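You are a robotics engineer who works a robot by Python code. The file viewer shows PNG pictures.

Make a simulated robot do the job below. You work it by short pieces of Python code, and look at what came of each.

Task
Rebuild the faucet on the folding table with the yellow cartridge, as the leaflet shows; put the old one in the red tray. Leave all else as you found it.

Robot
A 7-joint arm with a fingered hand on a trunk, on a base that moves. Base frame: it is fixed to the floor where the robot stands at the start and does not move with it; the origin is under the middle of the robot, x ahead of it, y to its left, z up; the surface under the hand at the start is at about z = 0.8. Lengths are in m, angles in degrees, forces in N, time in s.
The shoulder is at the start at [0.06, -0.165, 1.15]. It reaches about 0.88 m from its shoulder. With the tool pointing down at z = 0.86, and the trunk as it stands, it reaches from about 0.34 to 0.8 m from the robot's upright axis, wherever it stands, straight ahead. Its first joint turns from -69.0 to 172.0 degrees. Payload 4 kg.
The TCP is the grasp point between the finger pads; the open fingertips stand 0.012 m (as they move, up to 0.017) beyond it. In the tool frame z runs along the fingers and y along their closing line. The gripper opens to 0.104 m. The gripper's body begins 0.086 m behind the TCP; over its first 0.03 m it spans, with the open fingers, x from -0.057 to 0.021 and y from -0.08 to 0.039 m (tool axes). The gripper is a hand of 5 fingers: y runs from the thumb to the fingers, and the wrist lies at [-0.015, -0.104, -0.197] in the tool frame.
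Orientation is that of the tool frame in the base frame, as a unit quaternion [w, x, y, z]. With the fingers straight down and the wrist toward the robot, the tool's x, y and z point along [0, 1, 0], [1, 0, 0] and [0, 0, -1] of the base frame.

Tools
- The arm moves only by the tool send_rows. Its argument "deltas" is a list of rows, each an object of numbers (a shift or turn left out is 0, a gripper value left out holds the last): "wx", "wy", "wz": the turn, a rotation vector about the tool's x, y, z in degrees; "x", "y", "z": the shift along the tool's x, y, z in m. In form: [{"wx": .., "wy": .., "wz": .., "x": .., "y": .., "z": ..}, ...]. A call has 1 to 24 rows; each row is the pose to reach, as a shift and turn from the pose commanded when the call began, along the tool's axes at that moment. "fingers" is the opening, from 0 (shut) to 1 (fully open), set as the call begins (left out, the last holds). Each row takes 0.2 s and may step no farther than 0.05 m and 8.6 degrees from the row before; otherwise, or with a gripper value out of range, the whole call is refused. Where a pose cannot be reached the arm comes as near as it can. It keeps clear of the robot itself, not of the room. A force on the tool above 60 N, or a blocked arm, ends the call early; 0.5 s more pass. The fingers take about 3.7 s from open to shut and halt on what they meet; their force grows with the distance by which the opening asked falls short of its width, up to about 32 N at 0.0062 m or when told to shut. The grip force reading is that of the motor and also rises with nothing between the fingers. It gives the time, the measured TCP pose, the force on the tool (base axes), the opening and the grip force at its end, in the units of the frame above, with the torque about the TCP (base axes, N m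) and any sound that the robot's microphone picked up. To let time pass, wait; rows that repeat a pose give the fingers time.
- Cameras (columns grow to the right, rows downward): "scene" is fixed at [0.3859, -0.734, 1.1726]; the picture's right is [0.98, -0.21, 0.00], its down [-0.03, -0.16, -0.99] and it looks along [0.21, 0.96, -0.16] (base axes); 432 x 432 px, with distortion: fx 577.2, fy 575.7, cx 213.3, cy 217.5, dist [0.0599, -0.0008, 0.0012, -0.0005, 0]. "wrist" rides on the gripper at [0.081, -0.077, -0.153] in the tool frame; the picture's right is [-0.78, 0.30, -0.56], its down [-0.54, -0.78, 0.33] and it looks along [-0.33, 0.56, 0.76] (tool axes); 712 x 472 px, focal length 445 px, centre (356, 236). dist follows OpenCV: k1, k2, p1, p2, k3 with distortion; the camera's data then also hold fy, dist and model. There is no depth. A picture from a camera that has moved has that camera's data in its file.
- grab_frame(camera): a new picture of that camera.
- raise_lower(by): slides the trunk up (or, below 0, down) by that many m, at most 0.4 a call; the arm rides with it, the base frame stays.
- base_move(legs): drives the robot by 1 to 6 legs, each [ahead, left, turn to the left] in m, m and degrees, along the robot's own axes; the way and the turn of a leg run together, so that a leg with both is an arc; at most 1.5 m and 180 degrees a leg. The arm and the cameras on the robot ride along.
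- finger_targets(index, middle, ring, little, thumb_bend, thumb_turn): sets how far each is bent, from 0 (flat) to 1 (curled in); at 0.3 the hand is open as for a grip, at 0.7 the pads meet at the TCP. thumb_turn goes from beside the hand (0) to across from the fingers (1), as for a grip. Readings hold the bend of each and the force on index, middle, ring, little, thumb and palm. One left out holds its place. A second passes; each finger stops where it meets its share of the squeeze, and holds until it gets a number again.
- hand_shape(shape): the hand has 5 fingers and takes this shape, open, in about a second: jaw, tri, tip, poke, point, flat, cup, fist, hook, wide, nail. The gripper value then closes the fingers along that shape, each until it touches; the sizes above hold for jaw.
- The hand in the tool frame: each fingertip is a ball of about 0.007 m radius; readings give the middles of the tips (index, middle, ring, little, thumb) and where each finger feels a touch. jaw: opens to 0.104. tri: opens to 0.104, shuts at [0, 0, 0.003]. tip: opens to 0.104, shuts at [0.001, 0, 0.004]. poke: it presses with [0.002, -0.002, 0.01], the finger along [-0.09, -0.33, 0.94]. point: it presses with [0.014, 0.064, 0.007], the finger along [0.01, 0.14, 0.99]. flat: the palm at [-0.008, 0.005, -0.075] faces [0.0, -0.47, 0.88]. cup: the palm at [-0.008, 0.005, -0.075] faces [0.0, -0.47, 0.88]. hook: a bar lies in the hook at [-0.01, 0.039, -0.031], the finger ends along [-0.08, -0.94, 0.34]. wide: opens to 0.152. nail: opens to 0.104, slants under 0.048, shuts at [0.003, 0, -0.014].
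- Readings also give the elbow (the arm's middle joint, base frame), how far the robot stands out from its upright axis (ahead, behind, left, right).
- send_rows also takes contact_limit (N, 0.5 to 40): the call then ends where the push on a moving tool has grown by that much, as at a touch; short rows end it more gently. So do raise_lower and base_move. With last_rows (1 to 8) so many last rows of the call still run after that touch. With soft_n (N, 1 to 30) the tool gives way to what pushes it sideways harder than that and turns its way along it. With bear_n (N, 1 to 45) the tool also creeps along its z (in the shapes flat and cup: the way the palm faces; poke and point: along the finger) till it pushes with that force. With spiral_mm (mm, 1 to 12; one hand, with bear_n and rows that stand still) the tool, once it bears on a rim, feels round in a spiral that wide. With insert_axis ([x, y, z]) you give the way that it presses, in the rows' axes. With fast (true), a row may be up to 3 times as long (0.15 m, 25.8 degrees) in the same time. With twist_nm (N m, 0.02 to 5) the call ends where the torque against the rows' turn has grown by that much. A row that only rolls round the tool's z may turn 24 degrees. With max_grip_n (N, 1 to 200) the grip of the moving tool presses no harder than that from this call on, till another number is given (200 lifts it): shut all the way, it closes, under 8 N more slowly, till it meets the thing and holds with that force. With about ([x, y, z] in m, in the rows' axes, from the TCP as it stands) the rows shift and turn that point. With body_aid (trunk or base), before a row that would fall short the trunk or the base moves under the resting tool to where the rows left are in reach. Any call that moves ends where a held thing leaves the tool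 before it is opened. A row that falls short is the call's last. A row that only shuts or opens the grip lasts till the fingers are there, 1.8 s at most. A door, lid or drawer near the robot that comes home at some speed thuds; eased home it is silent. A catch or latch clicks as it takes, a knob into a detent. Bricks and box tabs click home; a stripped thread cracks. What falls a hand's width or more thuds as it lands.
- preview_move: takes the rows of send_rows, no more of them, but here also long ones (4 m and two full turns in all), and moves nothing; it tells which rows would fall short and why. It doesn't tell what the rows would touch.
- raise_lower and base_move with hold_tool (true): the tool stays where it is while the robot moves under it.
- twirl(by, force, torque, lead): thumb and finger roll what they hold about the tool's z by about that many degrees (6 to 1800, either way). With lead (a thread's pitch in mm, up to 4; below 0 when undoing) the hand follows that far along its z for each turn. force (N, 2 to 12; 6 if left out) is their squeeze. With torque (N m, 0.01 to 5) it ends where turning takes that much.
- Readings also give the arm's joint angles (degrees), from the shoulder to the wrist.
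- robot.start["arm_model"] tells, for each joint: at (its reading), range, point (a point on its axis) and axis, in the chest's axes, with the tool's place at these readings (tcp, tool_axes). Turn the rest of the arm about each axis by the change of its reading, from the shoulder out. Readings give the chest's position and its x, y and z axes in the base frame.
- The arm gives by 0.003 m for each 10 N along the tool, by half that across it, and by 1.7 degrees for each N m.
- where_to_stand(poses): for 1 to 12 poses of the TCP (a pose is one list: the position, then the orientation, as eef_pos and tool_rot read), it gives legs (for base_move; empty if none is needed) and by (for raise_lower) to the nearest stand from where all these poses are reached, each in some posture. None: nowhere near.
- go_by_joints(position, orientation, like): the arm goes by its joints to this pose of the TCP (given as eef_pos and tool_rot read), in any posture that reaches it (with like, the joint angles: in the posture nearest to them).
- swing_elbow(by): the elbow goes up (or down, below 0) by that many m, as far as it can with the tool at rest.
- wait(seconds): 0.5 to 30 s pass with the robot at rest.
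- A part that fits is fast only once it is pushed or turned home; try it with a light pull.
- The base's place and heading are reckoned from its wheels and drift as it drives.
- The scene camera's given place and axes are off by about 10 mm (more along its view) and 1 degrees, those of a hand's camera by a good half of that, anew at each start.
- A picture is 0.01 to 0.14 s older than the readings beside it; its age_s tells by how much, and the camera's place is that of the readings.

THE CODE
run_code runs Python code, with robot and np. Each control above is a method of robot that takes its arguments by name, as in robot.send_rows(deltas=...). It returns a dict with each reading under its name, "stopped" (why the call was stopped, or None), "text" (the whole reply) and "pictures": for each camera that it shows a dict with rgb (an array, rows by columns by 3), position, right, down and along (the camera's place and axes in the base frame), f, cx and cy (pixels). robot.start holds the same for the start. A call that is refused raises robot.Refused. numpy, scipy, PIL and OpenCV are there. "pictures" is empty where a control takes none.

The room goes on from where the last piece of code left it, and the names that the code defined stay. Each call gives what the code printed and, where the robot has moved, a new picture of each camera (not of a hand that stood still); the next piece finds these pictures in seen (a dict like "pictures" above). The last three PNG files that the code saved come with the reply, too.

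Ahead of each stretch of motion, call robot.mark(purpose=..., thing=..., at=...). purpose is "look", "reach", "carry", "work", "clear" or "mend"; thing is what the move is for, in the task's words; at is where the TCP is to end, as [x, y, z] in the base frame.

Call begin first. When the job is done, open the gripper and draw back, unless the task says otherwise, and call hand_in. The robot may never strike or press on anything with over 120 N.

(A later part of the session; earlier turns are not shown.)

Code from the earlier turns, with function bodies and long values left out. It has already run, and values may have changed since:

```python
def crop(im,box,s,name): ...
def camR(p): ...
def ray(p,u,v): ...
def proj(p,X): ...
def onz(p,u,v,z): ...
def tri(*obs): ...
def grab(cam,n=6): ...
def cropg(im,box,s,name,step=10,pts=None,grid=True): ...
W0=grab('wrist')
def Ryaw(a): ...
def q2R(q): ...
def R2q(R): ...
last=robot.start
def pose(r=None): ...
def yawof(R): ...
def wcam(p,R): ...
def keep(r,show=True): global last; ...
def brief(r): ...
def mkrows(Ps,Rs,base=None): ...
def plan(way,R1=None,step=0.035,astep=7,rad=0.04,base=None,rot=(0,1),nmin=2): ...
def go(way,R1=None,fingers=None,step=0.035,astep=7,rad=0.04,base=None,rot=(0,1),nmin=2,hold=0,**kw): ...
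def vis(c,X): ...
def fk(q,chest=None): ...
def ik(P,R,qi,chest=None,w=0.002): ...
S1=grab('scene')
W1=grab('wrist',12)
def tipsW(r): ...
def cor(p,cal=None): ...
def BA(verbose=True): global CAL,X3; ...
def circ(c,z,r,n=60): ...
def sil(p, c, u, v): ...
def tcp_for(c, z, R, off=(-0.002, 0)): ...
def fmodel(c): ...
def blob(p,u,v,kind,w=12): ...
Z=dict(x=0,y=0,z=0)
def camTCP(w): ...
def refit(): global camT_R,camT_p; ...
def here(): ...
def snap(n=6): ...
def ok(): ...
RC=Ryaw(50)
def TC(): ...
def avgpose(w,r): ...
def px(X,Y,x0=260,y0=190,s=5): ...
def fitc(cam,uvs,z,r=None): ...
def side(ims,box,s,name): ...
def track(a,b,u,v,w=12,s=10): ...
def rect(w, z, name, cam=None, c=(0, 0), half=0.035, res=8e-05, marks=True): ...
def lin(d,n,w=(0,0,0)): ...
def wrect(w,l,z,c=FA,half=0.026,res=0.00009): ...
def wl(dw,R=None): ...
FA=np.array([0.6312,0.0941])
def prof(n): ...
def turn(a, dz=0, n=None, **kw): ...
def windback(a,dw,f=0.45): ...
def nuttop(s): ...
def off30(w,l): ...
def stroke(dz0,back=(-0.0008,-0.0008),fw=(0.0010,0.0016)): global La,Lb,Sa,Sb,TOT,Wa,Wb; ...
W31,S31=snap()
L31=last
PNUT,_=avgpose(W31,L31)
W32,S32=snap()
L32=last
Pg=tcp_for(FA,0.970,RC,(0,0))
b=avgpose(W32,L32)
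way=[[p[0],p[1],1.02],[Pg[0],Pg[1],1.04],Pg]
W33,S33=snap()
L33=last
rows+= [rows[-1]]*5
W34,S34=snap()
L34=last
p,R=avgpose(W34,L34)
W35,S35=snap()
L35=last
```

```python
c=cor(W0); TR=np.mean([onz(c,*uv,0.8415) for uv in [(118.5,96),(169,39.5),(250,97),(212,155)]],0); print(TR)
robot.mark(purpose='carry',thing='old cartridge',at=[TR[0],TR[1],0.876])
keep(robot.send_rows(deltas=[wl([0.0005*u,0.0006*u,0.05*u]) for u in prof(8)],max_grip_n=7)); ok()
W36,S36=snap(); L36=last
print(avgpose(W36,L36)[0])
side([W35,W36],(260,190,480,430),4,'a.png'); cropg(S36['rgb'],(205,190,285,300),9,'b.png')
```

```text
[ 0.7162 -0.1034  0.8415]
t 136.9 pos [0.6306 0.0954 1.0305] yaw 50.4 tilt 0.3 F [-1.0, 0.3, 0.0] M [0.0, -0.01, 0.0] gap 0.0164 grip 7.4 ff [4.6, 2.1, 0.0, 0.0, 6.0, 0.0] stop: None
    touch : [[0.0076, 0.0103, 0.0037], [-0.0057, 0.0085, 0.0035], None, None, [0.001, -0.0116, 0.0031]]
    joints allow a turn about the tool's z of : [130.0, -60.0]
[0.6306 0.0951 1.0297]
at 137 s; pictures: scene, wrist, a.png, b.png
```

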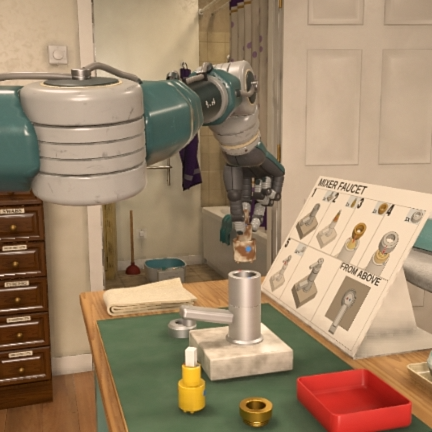

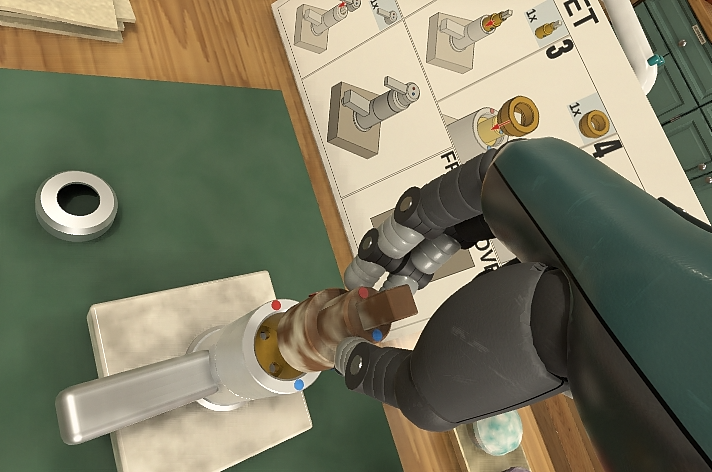

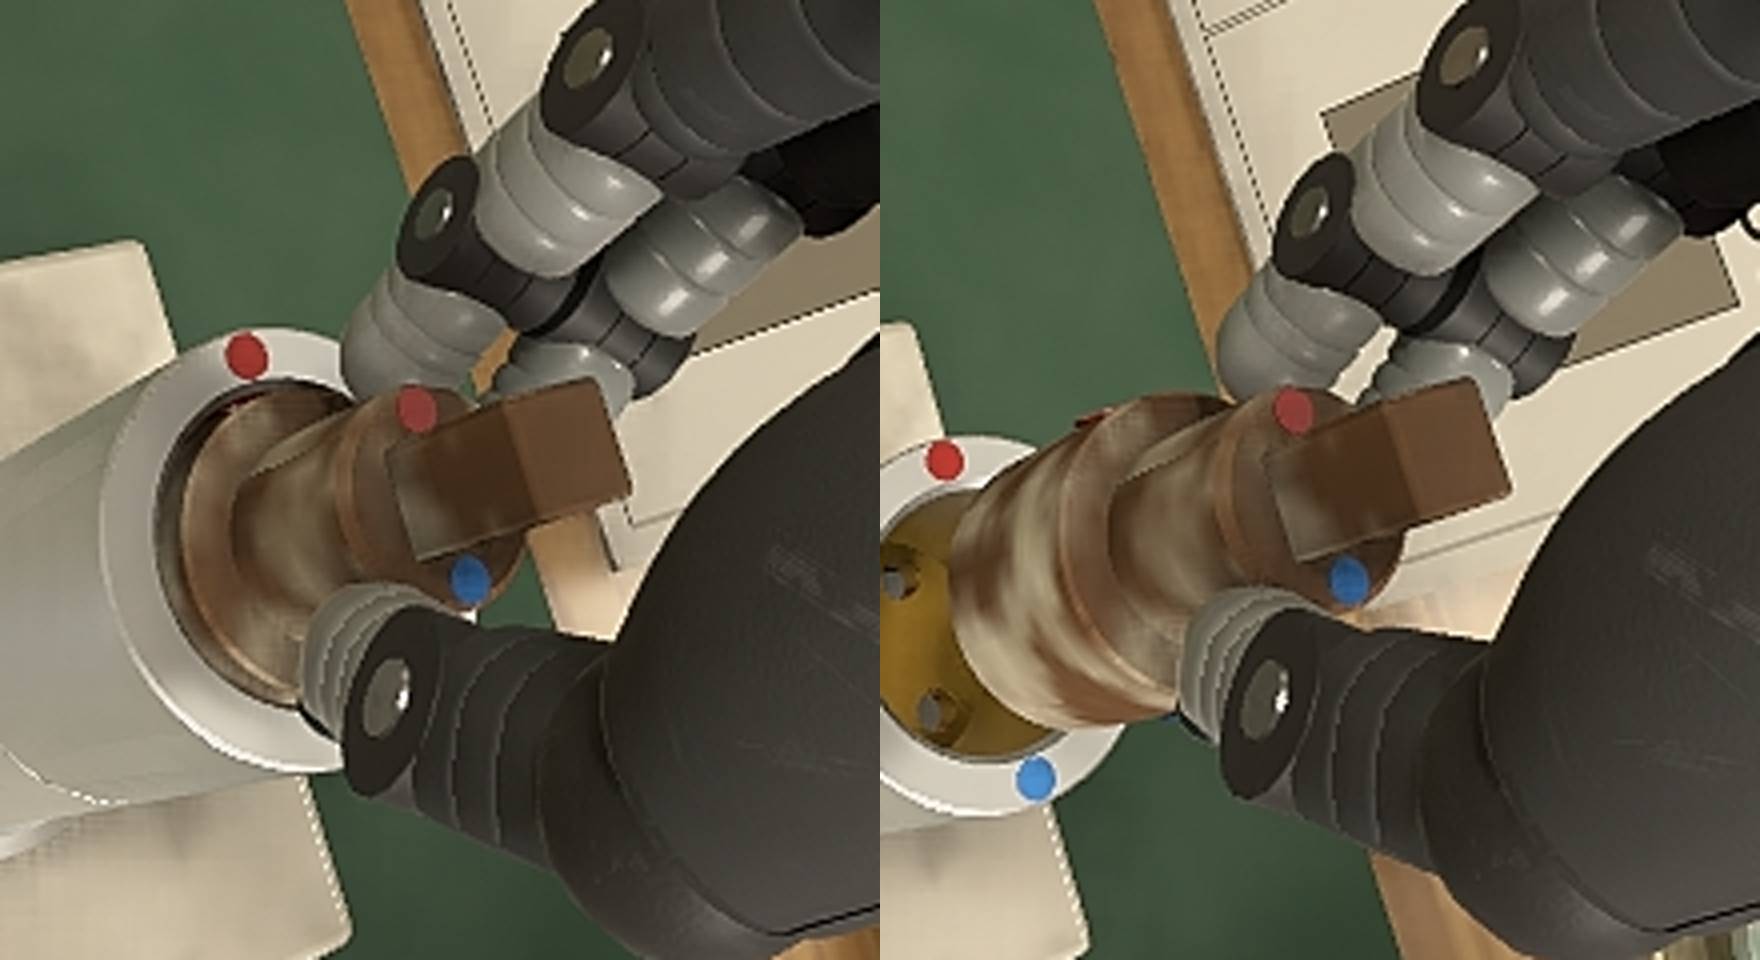

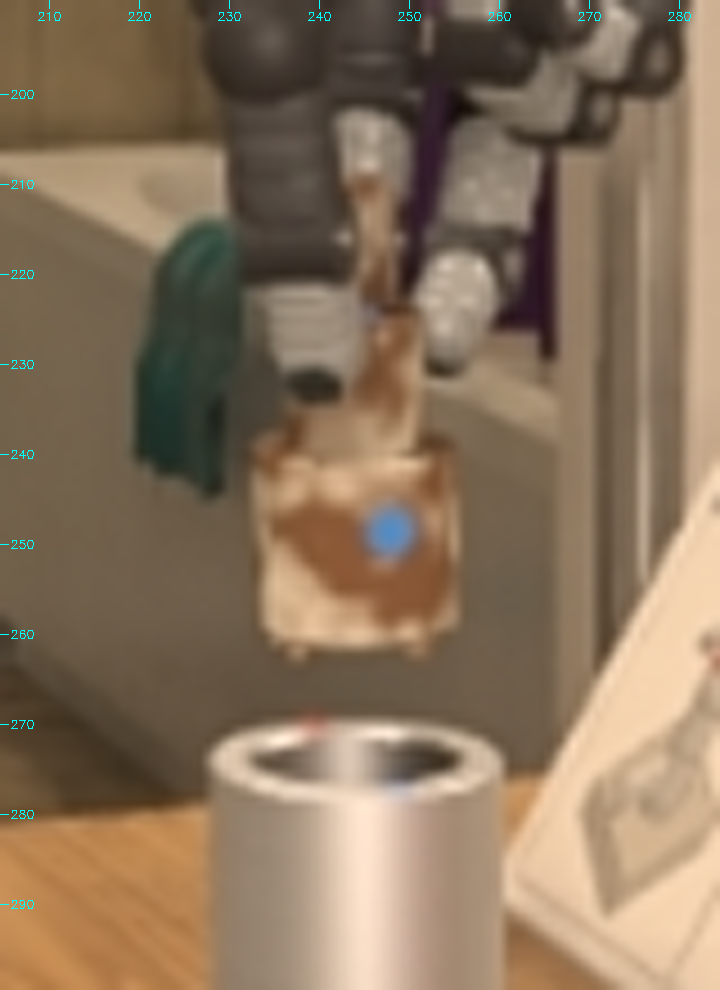

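```python
RT=Ryaw(45); b=avgpose(W36,L36)
way=[[0.712,-0.103,1.035],[0.712,-0.103,0.884]]
Ps,Rs=plan(way,RT,rad=0.09,base=b,step=0.028); pv=robot.preview_move(deltas=mkrows(Ps,Rs,b))['text']; assert pv.startswith('every'),pv
go(way,RT,rad=0.09,base=b,step=0.028); ok()
assert last['finger_gap']>0.014 and last['finger forces'][4]>2
keep(robot.send_rows(deltas=[dict(z=0.002*(i+1)) for i in range(9)],contact_limit=2.5))
W37,S37=snap(); L37=last
print(avgpose(W37,L37)[0])
side([W36,W37],(260,190,480,430),4,'a.png'); cropg(S37['rgb'],(290,312,420,432),8,'b.png')
```

```text
t 140.3 pos [ 0.7106 -0.1045  0.8858] yaw 45.1 tilt 0.1 F [-0.6, 1.0, -1.0] M [-0.03, -0.03, 0.01] gap 0.015 grip 7.0 ff [5.2, 1.9, 0.1, 0.0, 5.8, 0.0] stop: None
    touch : [[0.0058, 0.0109, 0.0038], [-0.0064, 0.0091, 0.0044], None, None, [0.0002, -0.0116, 0.0027]]
    joints allow a turn about the tool's z of : [130.0, -30.0]
t 142.4 pos [ 0.712  -0.1056  0.8749] yaw 45.1 tilt 0.2 F [0.1, 0.5, -0.2] M [0.0, -0.06, 0.04] gap 0.0167 grip 7.1 ff [5.4, 2.1, 0.0, 0.0, 6.2, 0.0] stop: stopped in row 8: the force on the tool changed by as much as was asked; the commanded pose now lies on the row's line, as far along as the tool got
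    touch : [[0.006, 0.0099, 0.0038], [-0.0056, 0.008, 0.004], None, None, [-0.0002, -0.0128, 0.0034]]
    joints allow a turn about the tool's z of : [130.0, -30.0]
    stopped in row 8 : the force on the tool changed by as much as was asked; the commanded pose now lies on the row's line, as far along as the tool got
[ 0.7119 -0.1059  0.8744]
at 142 s; pictures: scene, wrist, a.png, b.png
```

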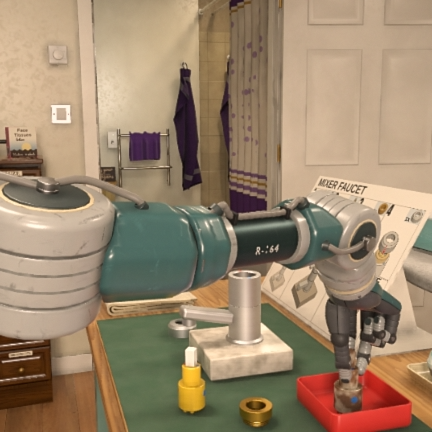

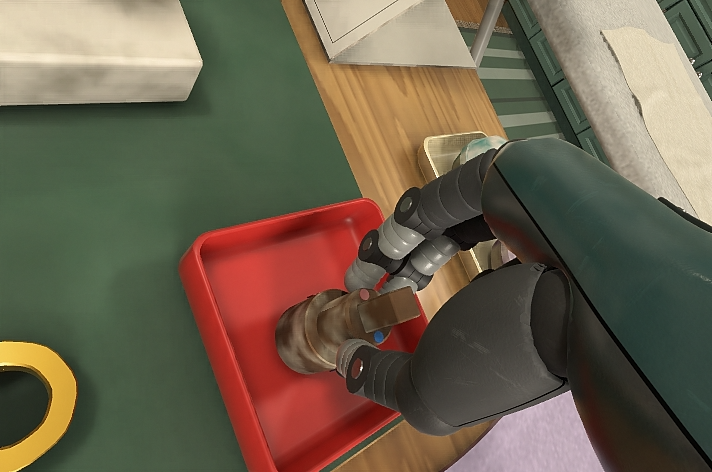

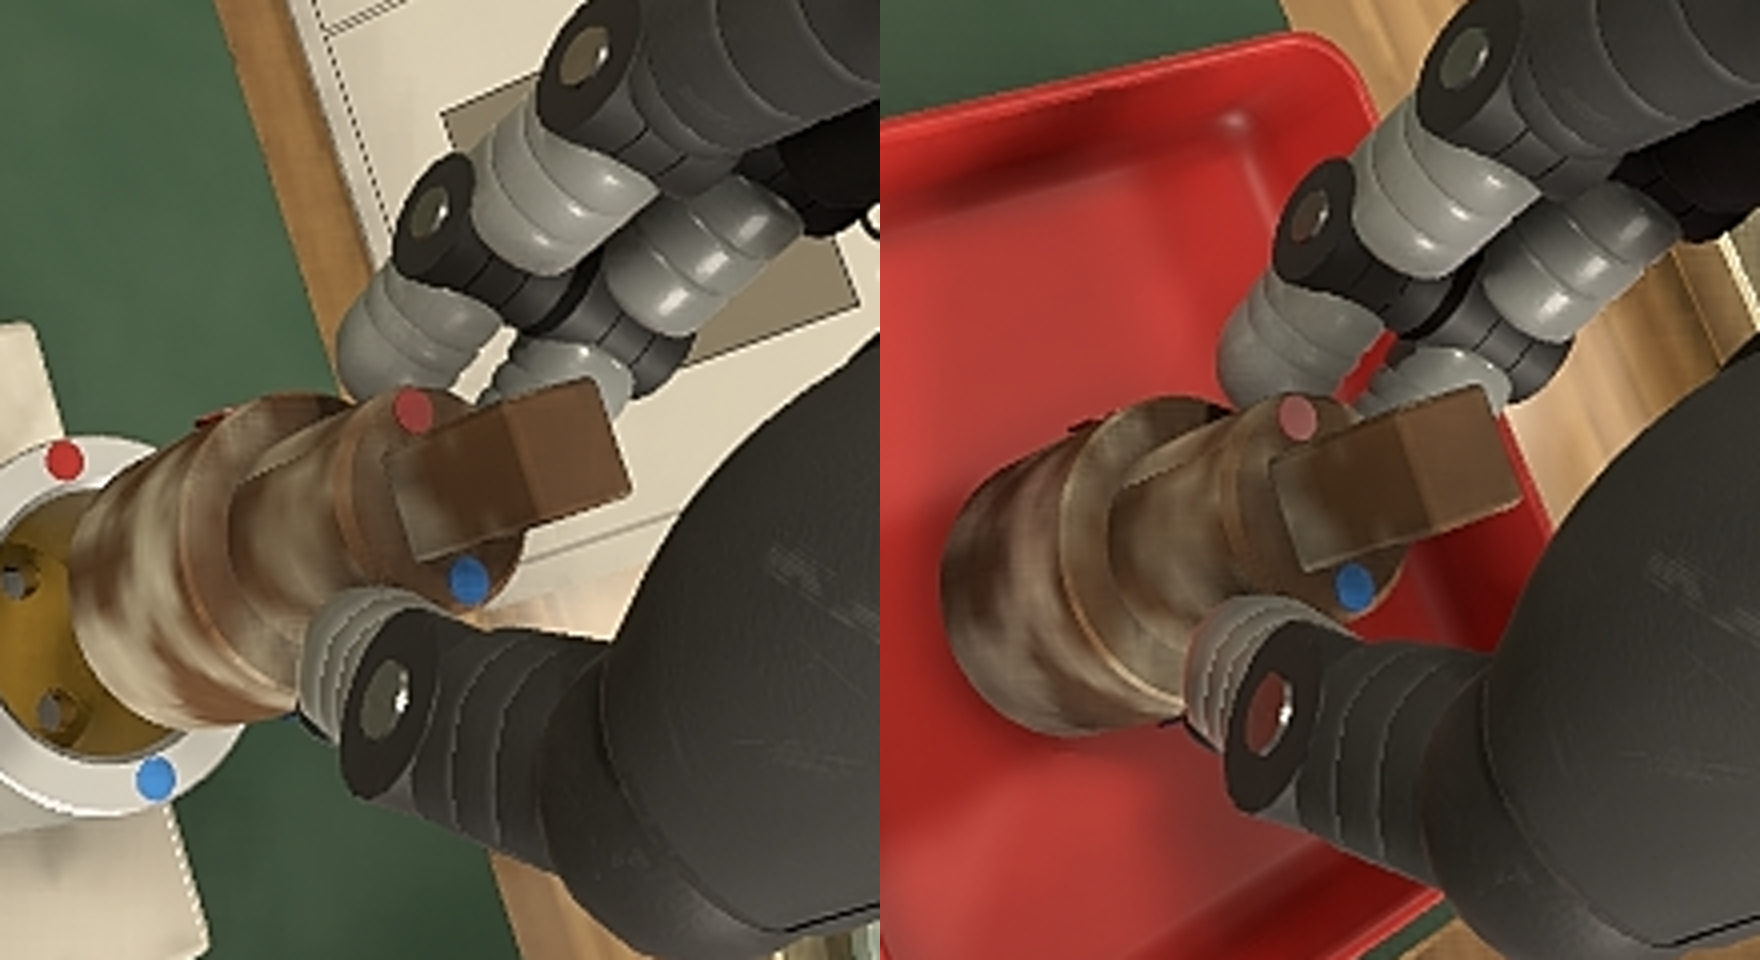

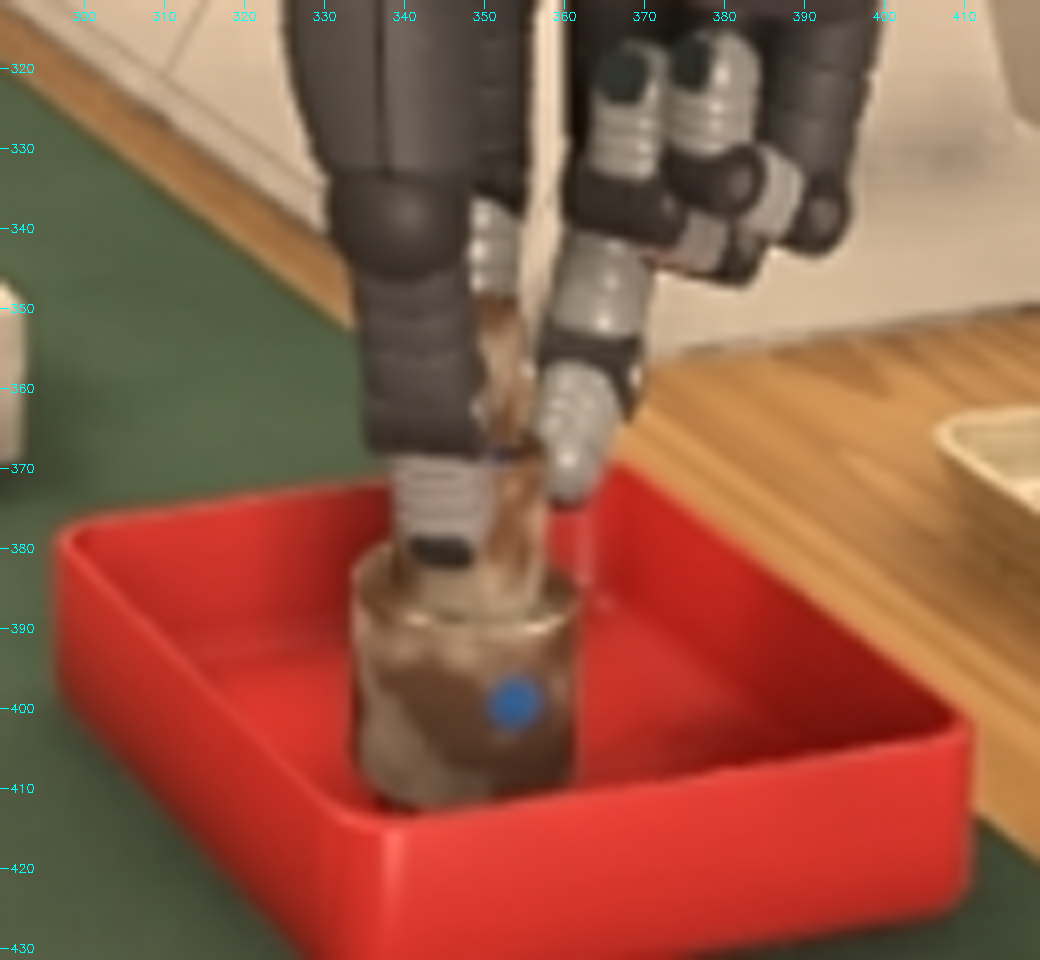

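```python
p,_=avgpose(W37,L37)
robot.mark(purpose='clear',thing='old cartridge',at=(p+[0,0,0.06]).tolist())
keep(robot.send_rows(deltas=[Z],fingers=0.40))
W38,S38=snap(); L38=last
CA=X3['stem'][:2]; RY=Ryaw(107)
print(CA,tri((cor(wcam(*avgpose(W31,L31))),331.5,25),(cor(W1),209.9,345.8),(cor(S1),190.8,348.2)))
Pg=tcp_for(CA,0.877,RY,(0,0))
b=avgpose(W38,L38); p=b[0]
way=[[p[0],p[1],0.955],[Pg[0],Pg[1],0.955],Pg]
Ps,Rs=plan(way,RY,rad=0.04,base=b,step=0.03,rot=(0.15,0.85),astep=8); pv=robot.preview_move(deltas=mkrows(Ps,Rs,b))['text']; assert pv.startswith('every'),pv
robot.mark(purpose='reach',thing='yellow cartridge',at=[CA[0],CA[1],0.870])
go(way,RY,rad=0.04,base=b,step=0.03,rot=(0.15,0.85),astep=8); ok()
W39,S39=snap(); L39=last
p,R=avgpose(W39,L39); print(p,R.T@(np.r_[CA,p[2]]-p))
_=rect(W39,p[2]-0.8715,'a.png')
cropg(S39['rgb'],(140,310,250,420),8,'b.png',10)
```

```text
t 144.1 pos [ 0.7119 -0.1057  0.8749] yaw 45.1 tilt 0.1 F [-0.1, -1.4, -0.5] M [0.01, 0.01, 0.02] gap 0.0414 grip 0.0 ff [0.0, 0.1, 0.0, 0.0, 0.0, 0.0] stop: None
    mean force : [0.21, 0.07, 0.21]
    joints allow a turn about the tool's z of : [130.0, -30.0]
[ 0.5188 -0.0428] (array([ 0.5191, -0.0428,  0.8936]), [0.0003, 0.0003, 0.0002])
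t 147.5 pos [ 0.5188 -0.041   0.8787] yaw 106.6 tilt 0.2 F [0.0, -0.5, 0.4] M [-0.01, -0.03, 0.01] gap 0.0414 grip 0.1 ff [0.1, 0.0, 0.1, 0.0, 0.0, 0.0] stop: None
    joints allow a turn about the tool's z of : [210.0, -120.0]
[ 0.5191 -0.0414  0.8788] [ 0.0006 -0.0012  0.    ]
at 148 s; pictures: scene, wrist, a.png, b.png
```

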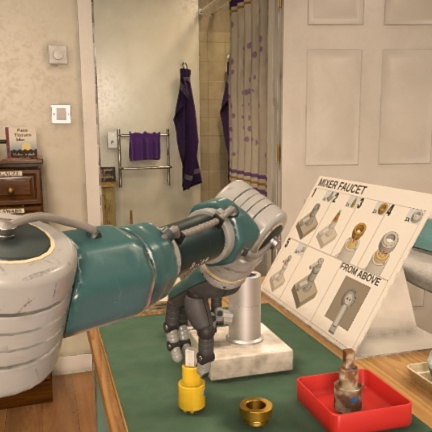

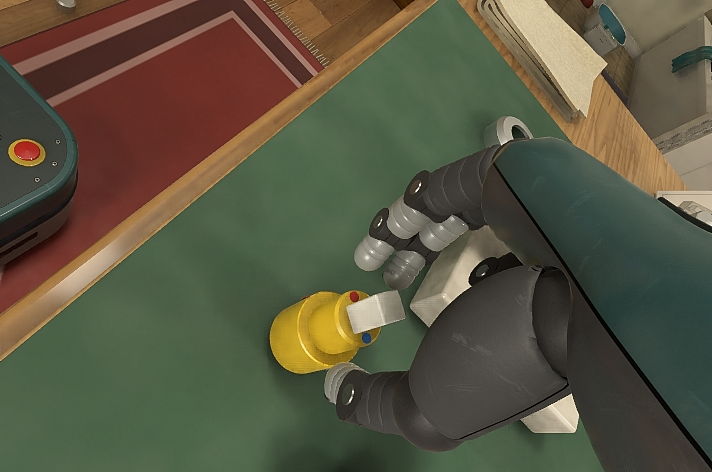

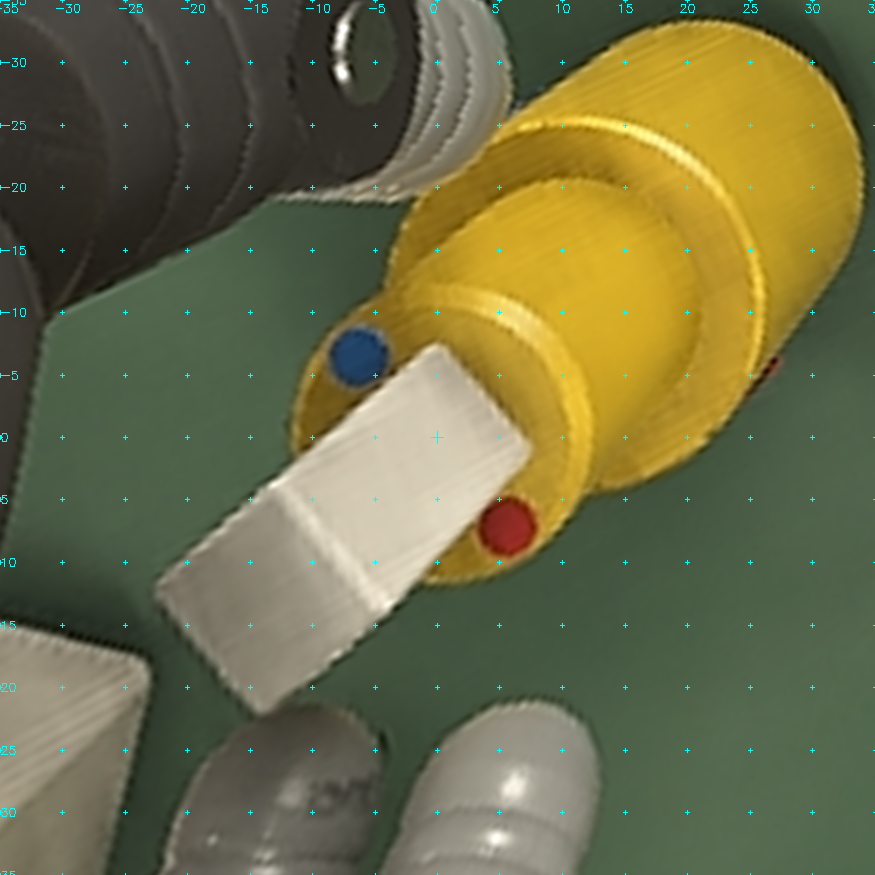

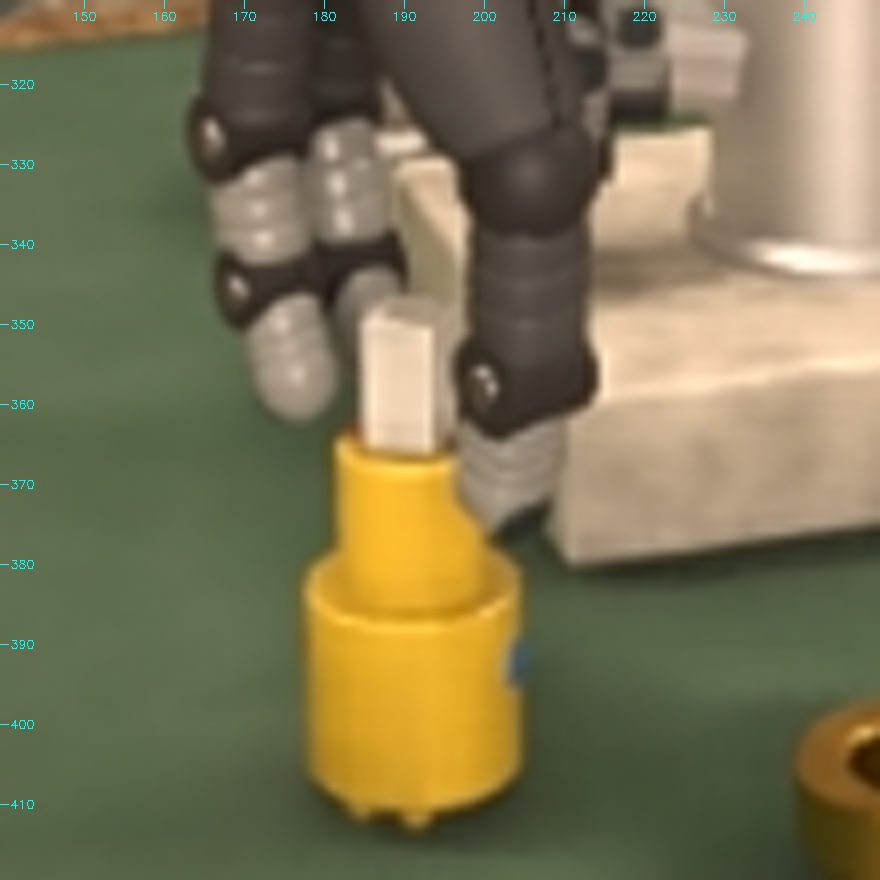

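```python
def cdots(w,z,guess=((364,291),(378,333)),win=9):
    r=onz(TC(),*blobc(w,*guess[0],'r',win),z); b_=onz(TC(),*blobc(w,*guess[1],'b',win),z)
    d=r-b_; return (r+b_)[:2]/2,float(np.degrees(np.arctan2(d[1],d[0]))),float(np.linalg.norm(d))
def blobc(p,u,v,kind,w=10):
    from scipy import ndimage as ni
    u=int(round(u));v=int(round(v)); a=p['rgb'][v-w:v+w+1,u-w:u+w+1].astype(float)+4
    m=((a[...,0]+a[...,2]*0.8-1.8*a[...,1])/a.sum(2) if kind=='r' else (a[...,2]-a[...,0])/a.sum(2))
    t=(np.percentile(m,97)+np.percentile(m,40))/2; lab,n=ni.label(m>t); k=np.argmax(ni.sum(m>t,lab,range(1,n+1)))+1
    y,x=np.nonzero(lab==k); return float(x.mean()+u-w),float(y.mean()+v-w)
print('old seated',cdots(W34,avgpose(W34,L34)[0][2]-0.9677),cdots(W33,avgpose(W33,L33)[0][2]-0.9677,((361,302),(375,344))))
print('yellow',cdots(W39,avgpose(W39,L39)[0][2]-0.8728,((354,297),(367,338))))
keep(robot.send_rows(deltas=lin((0.0002,0,0.008),3),fingers=0.27)); ok()
W40,S40=snap(); L40=last
p,R=avgpose(W40,L40); print(p,cdots(W40,p[2]-0.8728))
_=rect(W40,p[2]-0.8715,'a.png')
```

```text
old seated (array([0.0003, 0.0005]), 47.648384702883845, 0.017991552497552254) (array([-0.0015, -0.0029]), 47.44692156657595, 0.018042510747075118)
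yellow (array([ 0.0004, -0.0003]), 49.241780935436914, 0.01793800189257914)
t 148.6 pos [ 0.5183 -0.0423  0.8708] yaw 106.6 tilt 0.2 F [0.3, -0.1, -0.2] M [0.0, 0.01, 0.03] gap 0.0286 grip 0.1 ff [0.0, 0.0, 0.1, 0.0, 0.0, 0.1] stop: None
    joints allow a turn about the tool's z of : [210.0, -120.0]
[ 0.5183 -0.0414  0.8699] (array([-0.0013, -0.    ]), 48.87746993221462, 0.017929523942455675)
at 149 s; pictures: scene, wrist, a.png
```

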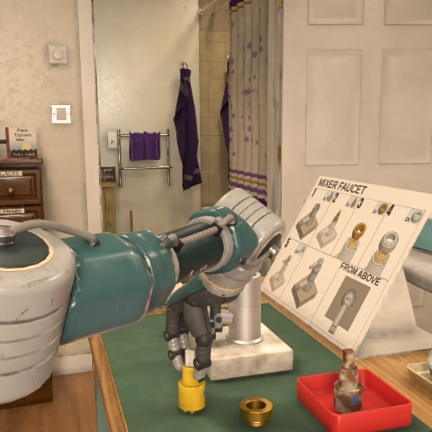

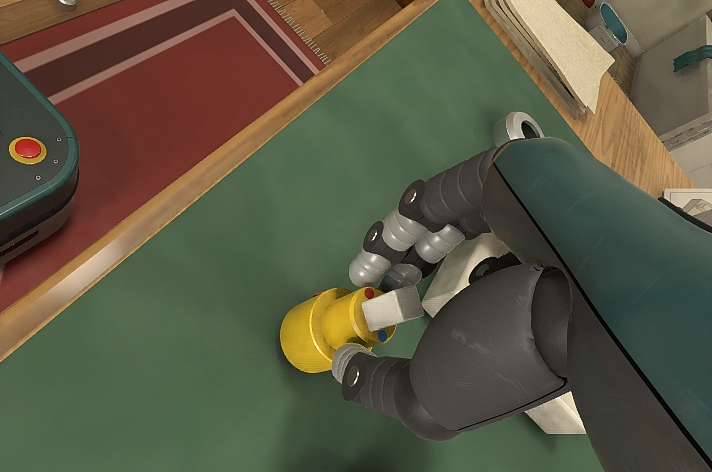

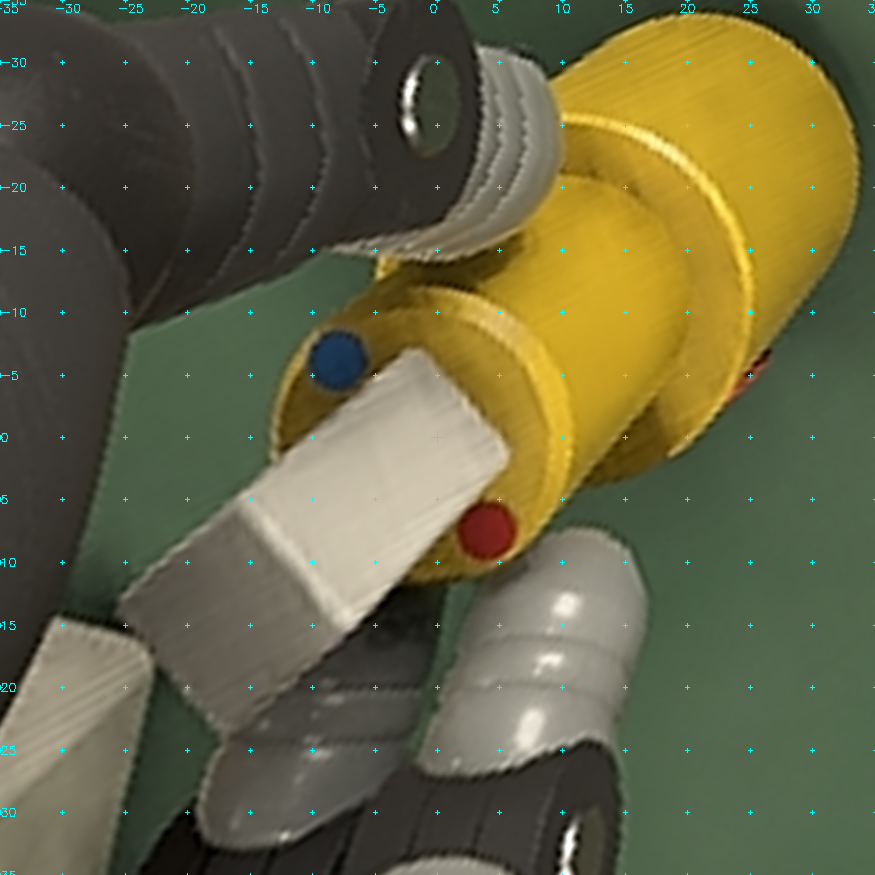

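```python
keep(robot.send_rows(deltas=[dict(x=-0.0006)]*6,fingers=0.11,max_grip_n=7)); print(last['fingertips'])
W41,S41=snap(); L41=last
p,R=avgpose(W41,L41); print(p,cdots(W41,p[2]-0.8728,((368,292),(382,335))))
side([W40,W41],(260,190,480,430),4,'a.png'); side([S40,S41],(150,330,230,420),9,'b.png')
```

```text
t 150.6 pos [ 0.5194 -0.0408  0.8691] yaw 106.6 tilt 0.2 F [1.0, 0.2, -0.5] M [0.02, 0.01, 0.0] gap 0.019 grip 7.4 ff [2.5, 2.2, 0.0, 0.0, 5.2, 0.0] stop: None
    mean force : [0.05, -0.06, 0.02]
    touch : [[0.0063, 0.0106, 0.0038], [-0.0052, 0.0111, 0.0042], None, None, [0.0011, -0.0109, 0.0031]]
    joints allow a turn about the tool's z of : [210.0, -120.0]
[[0.009, 0.0159, 0.0037], [-0.0093, 0.0156, 0.0046], [-0.0247, -0.0058, -0.0651], [-0.0364, -0.0076, -0.0687], [-0.0001, -0.0166, 0.0023]]
[ 0.519  -0.0413  0.8689] (array([-0.0003,  0.    ]), 49.01036076877296, 0.01789799961482081)
at 151 s; pictures: scene, wrist, a.png, b.png
```

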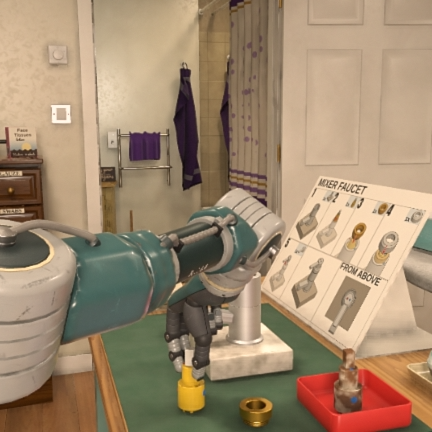

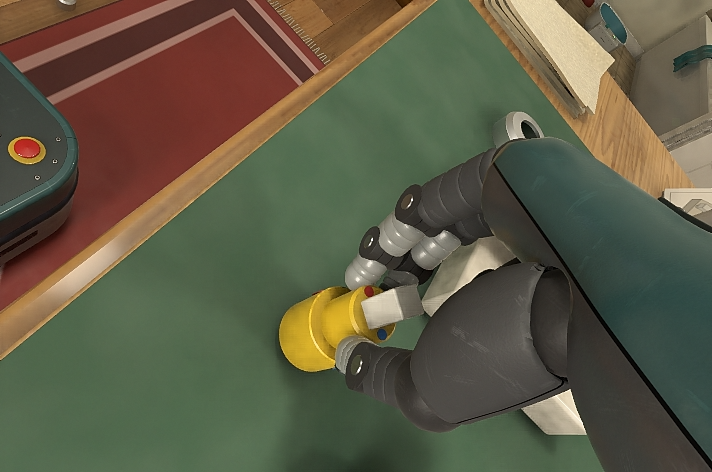

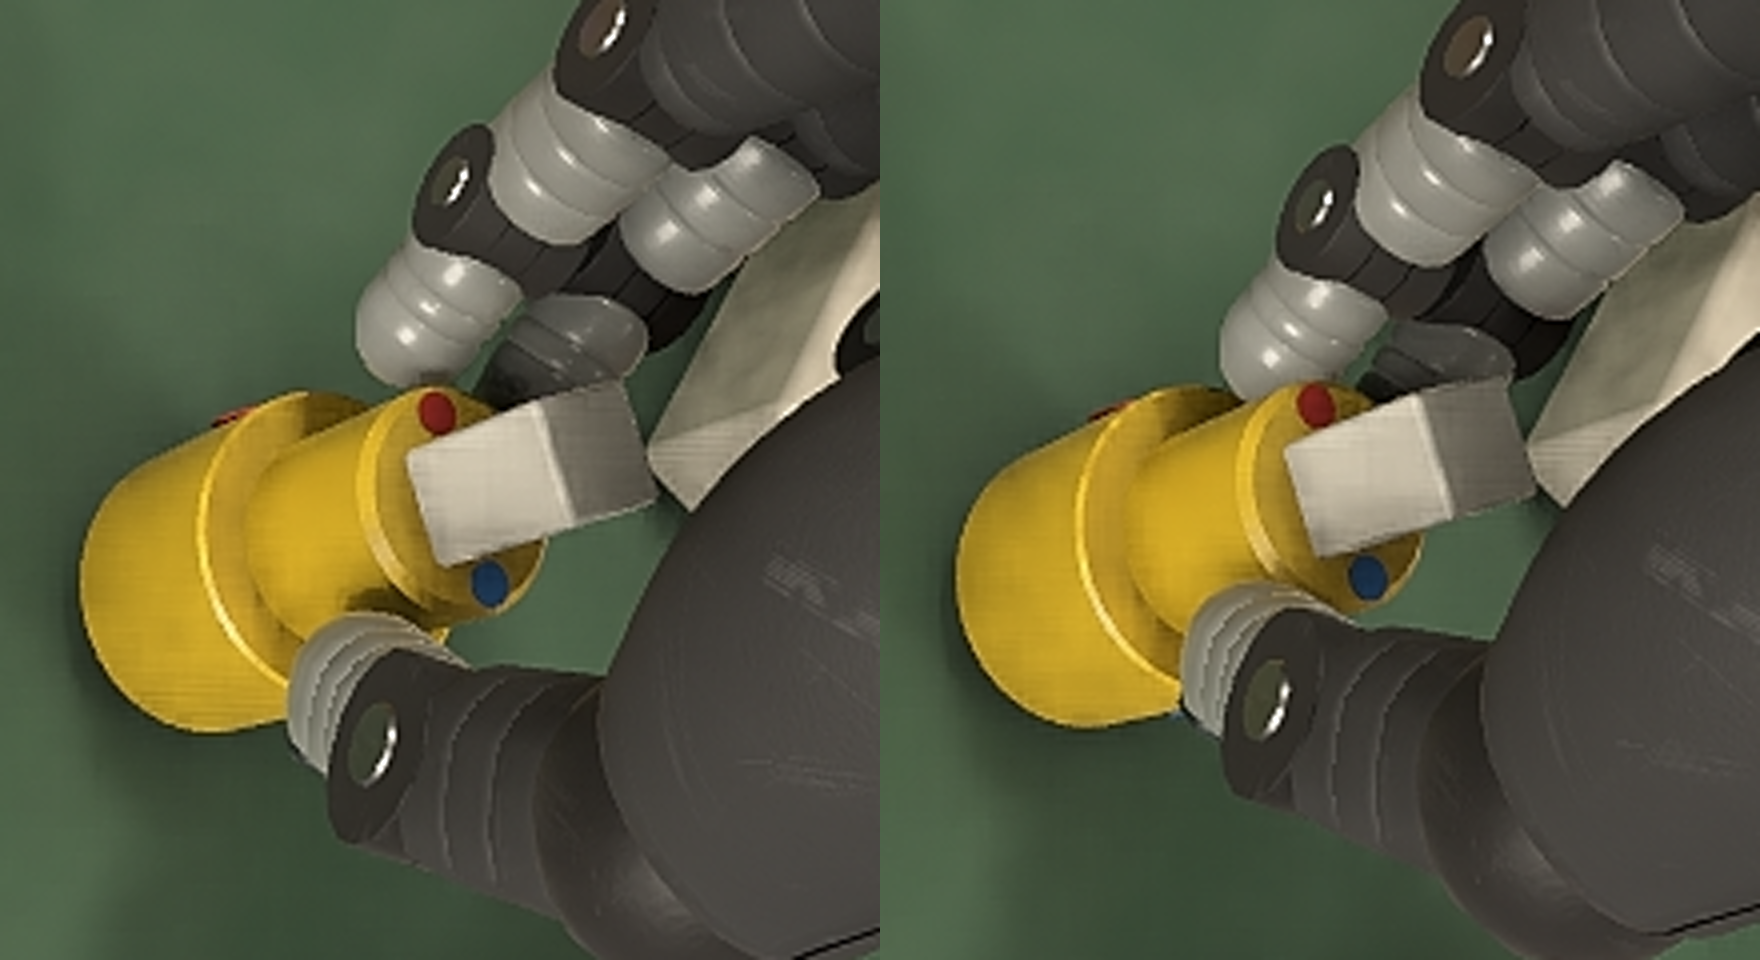

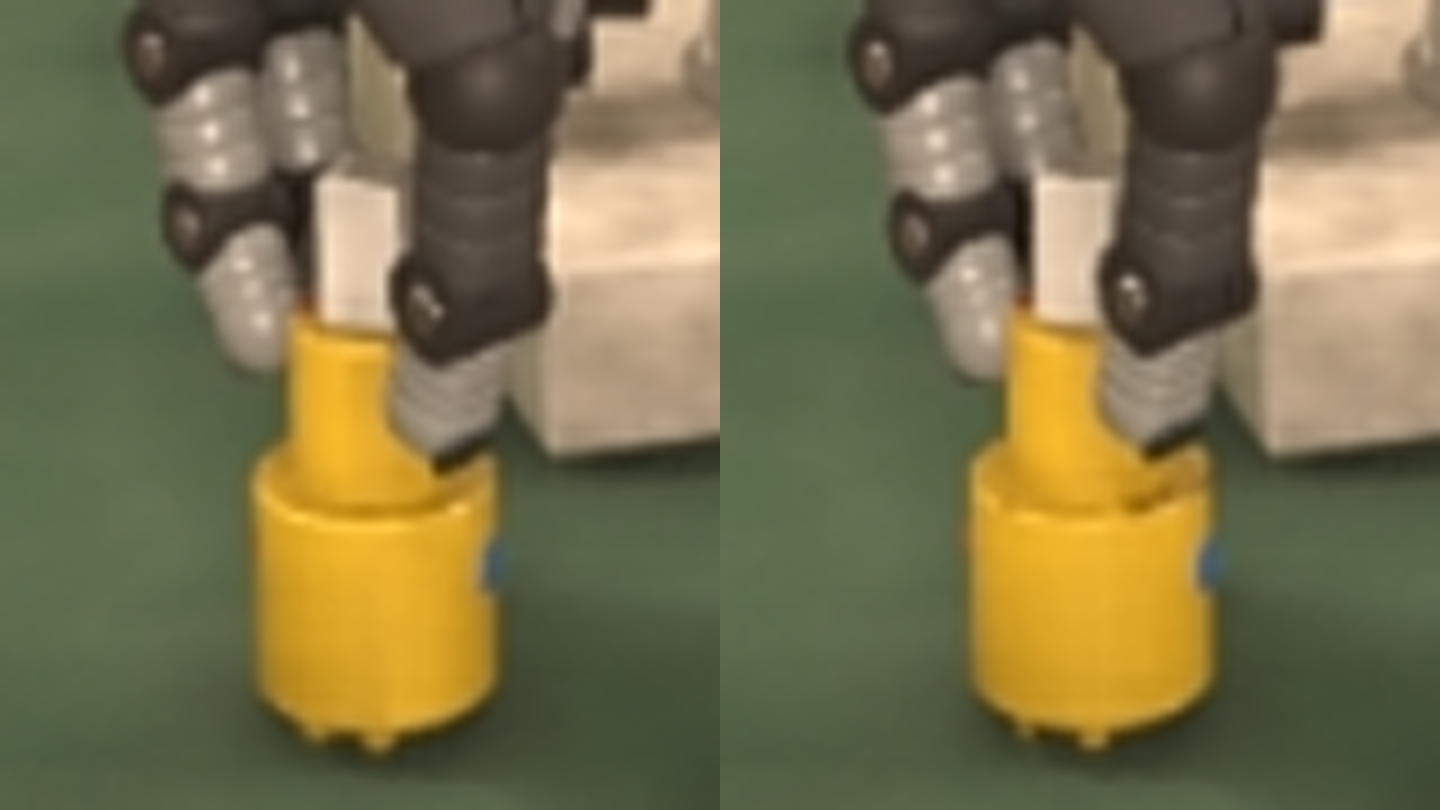

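```python
RI=Ryaw(51.7); b=avgpose(W41,L41); p=b[0]
FA=np.array([0.6313,0.0937])
Pg=tcp_for(FA,1.016,RI,(-0.0003,0))
way=[[p[0],p[1],1.035],[Pg[0],Pg[1],1.045],Pg]
robot.mark(purpose='carry',thing='yellow cartridge',at=[FA[0],FA[1],0.963])
go(way,RI,rad=[0.1,0.025],base=b,step=0.028,rot=(0.1,0.85),hold=1); ok()
W42,S42=snap(10); L42=last
p,R=avgpose(W42,L42); print(p)
print('cart',cdots(W42,-0.0038,((368,292),(382,335))))
def rimdots(w,l,win=8):
    p,R=avgpose(w,l); a=np.radians(92.6); d=0.0228*np.array([np.cos(a),np.sin(a)])
    g=proj(cor(wcam(p,R)),[np.r_[FA+d,0.9512],np.r_[FA-d,0.9512]]); return cdots(w,p[2]-0.9512,g,win)
print('rim',rimdots(W42,L42),'old ref',rimdots(W36,L36))
M=np.vstack([circ((-0.0003,0),z,r) for z,r in ((-0.002,0.012),(0.0222,0.0175),(0.053,0.0175))])
cropg(W42['rgb'],(240,250,440,420),6,'a.png',20,pts=proj(TC(),M)); side([S36,S42],(205,200,285,300),9,'b.png')
```

```text
t 154.3 pos [0.6305 0.0942 1.0146] yaw 52.1 tilt 0.1 F [1.0, 0.0, -0.4] M [0.02, -0.01, -0.01] gap 0.0191 grip 7.1 ff [2.6, 2.2, 0.1, 0.1, 5.1, 0.0] stop: None
    touch : [[0.0063, 0.0106, 0.0038], [-0.0049, 0.0115, 0.0039], None, None, [0.0013, -0.0111, 0.0029]]
    joints allow a turn about the tool's z of : [130.0, -70.0]
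[0.6309 0.0945 1.0145]
cart (array([-0.0004,  0.    ]), 49.35091309448697, 0.017915943947565207)
rim (array([-0.0002,  0.0003]), 49.164928553410185, 0.044663350583832896) old ref (array([-0.0004, -0.0005]), 47.3704927229583, 0.04454596736096608)
at 154 s; pictures: scene, wrist, a.png, b.png
```

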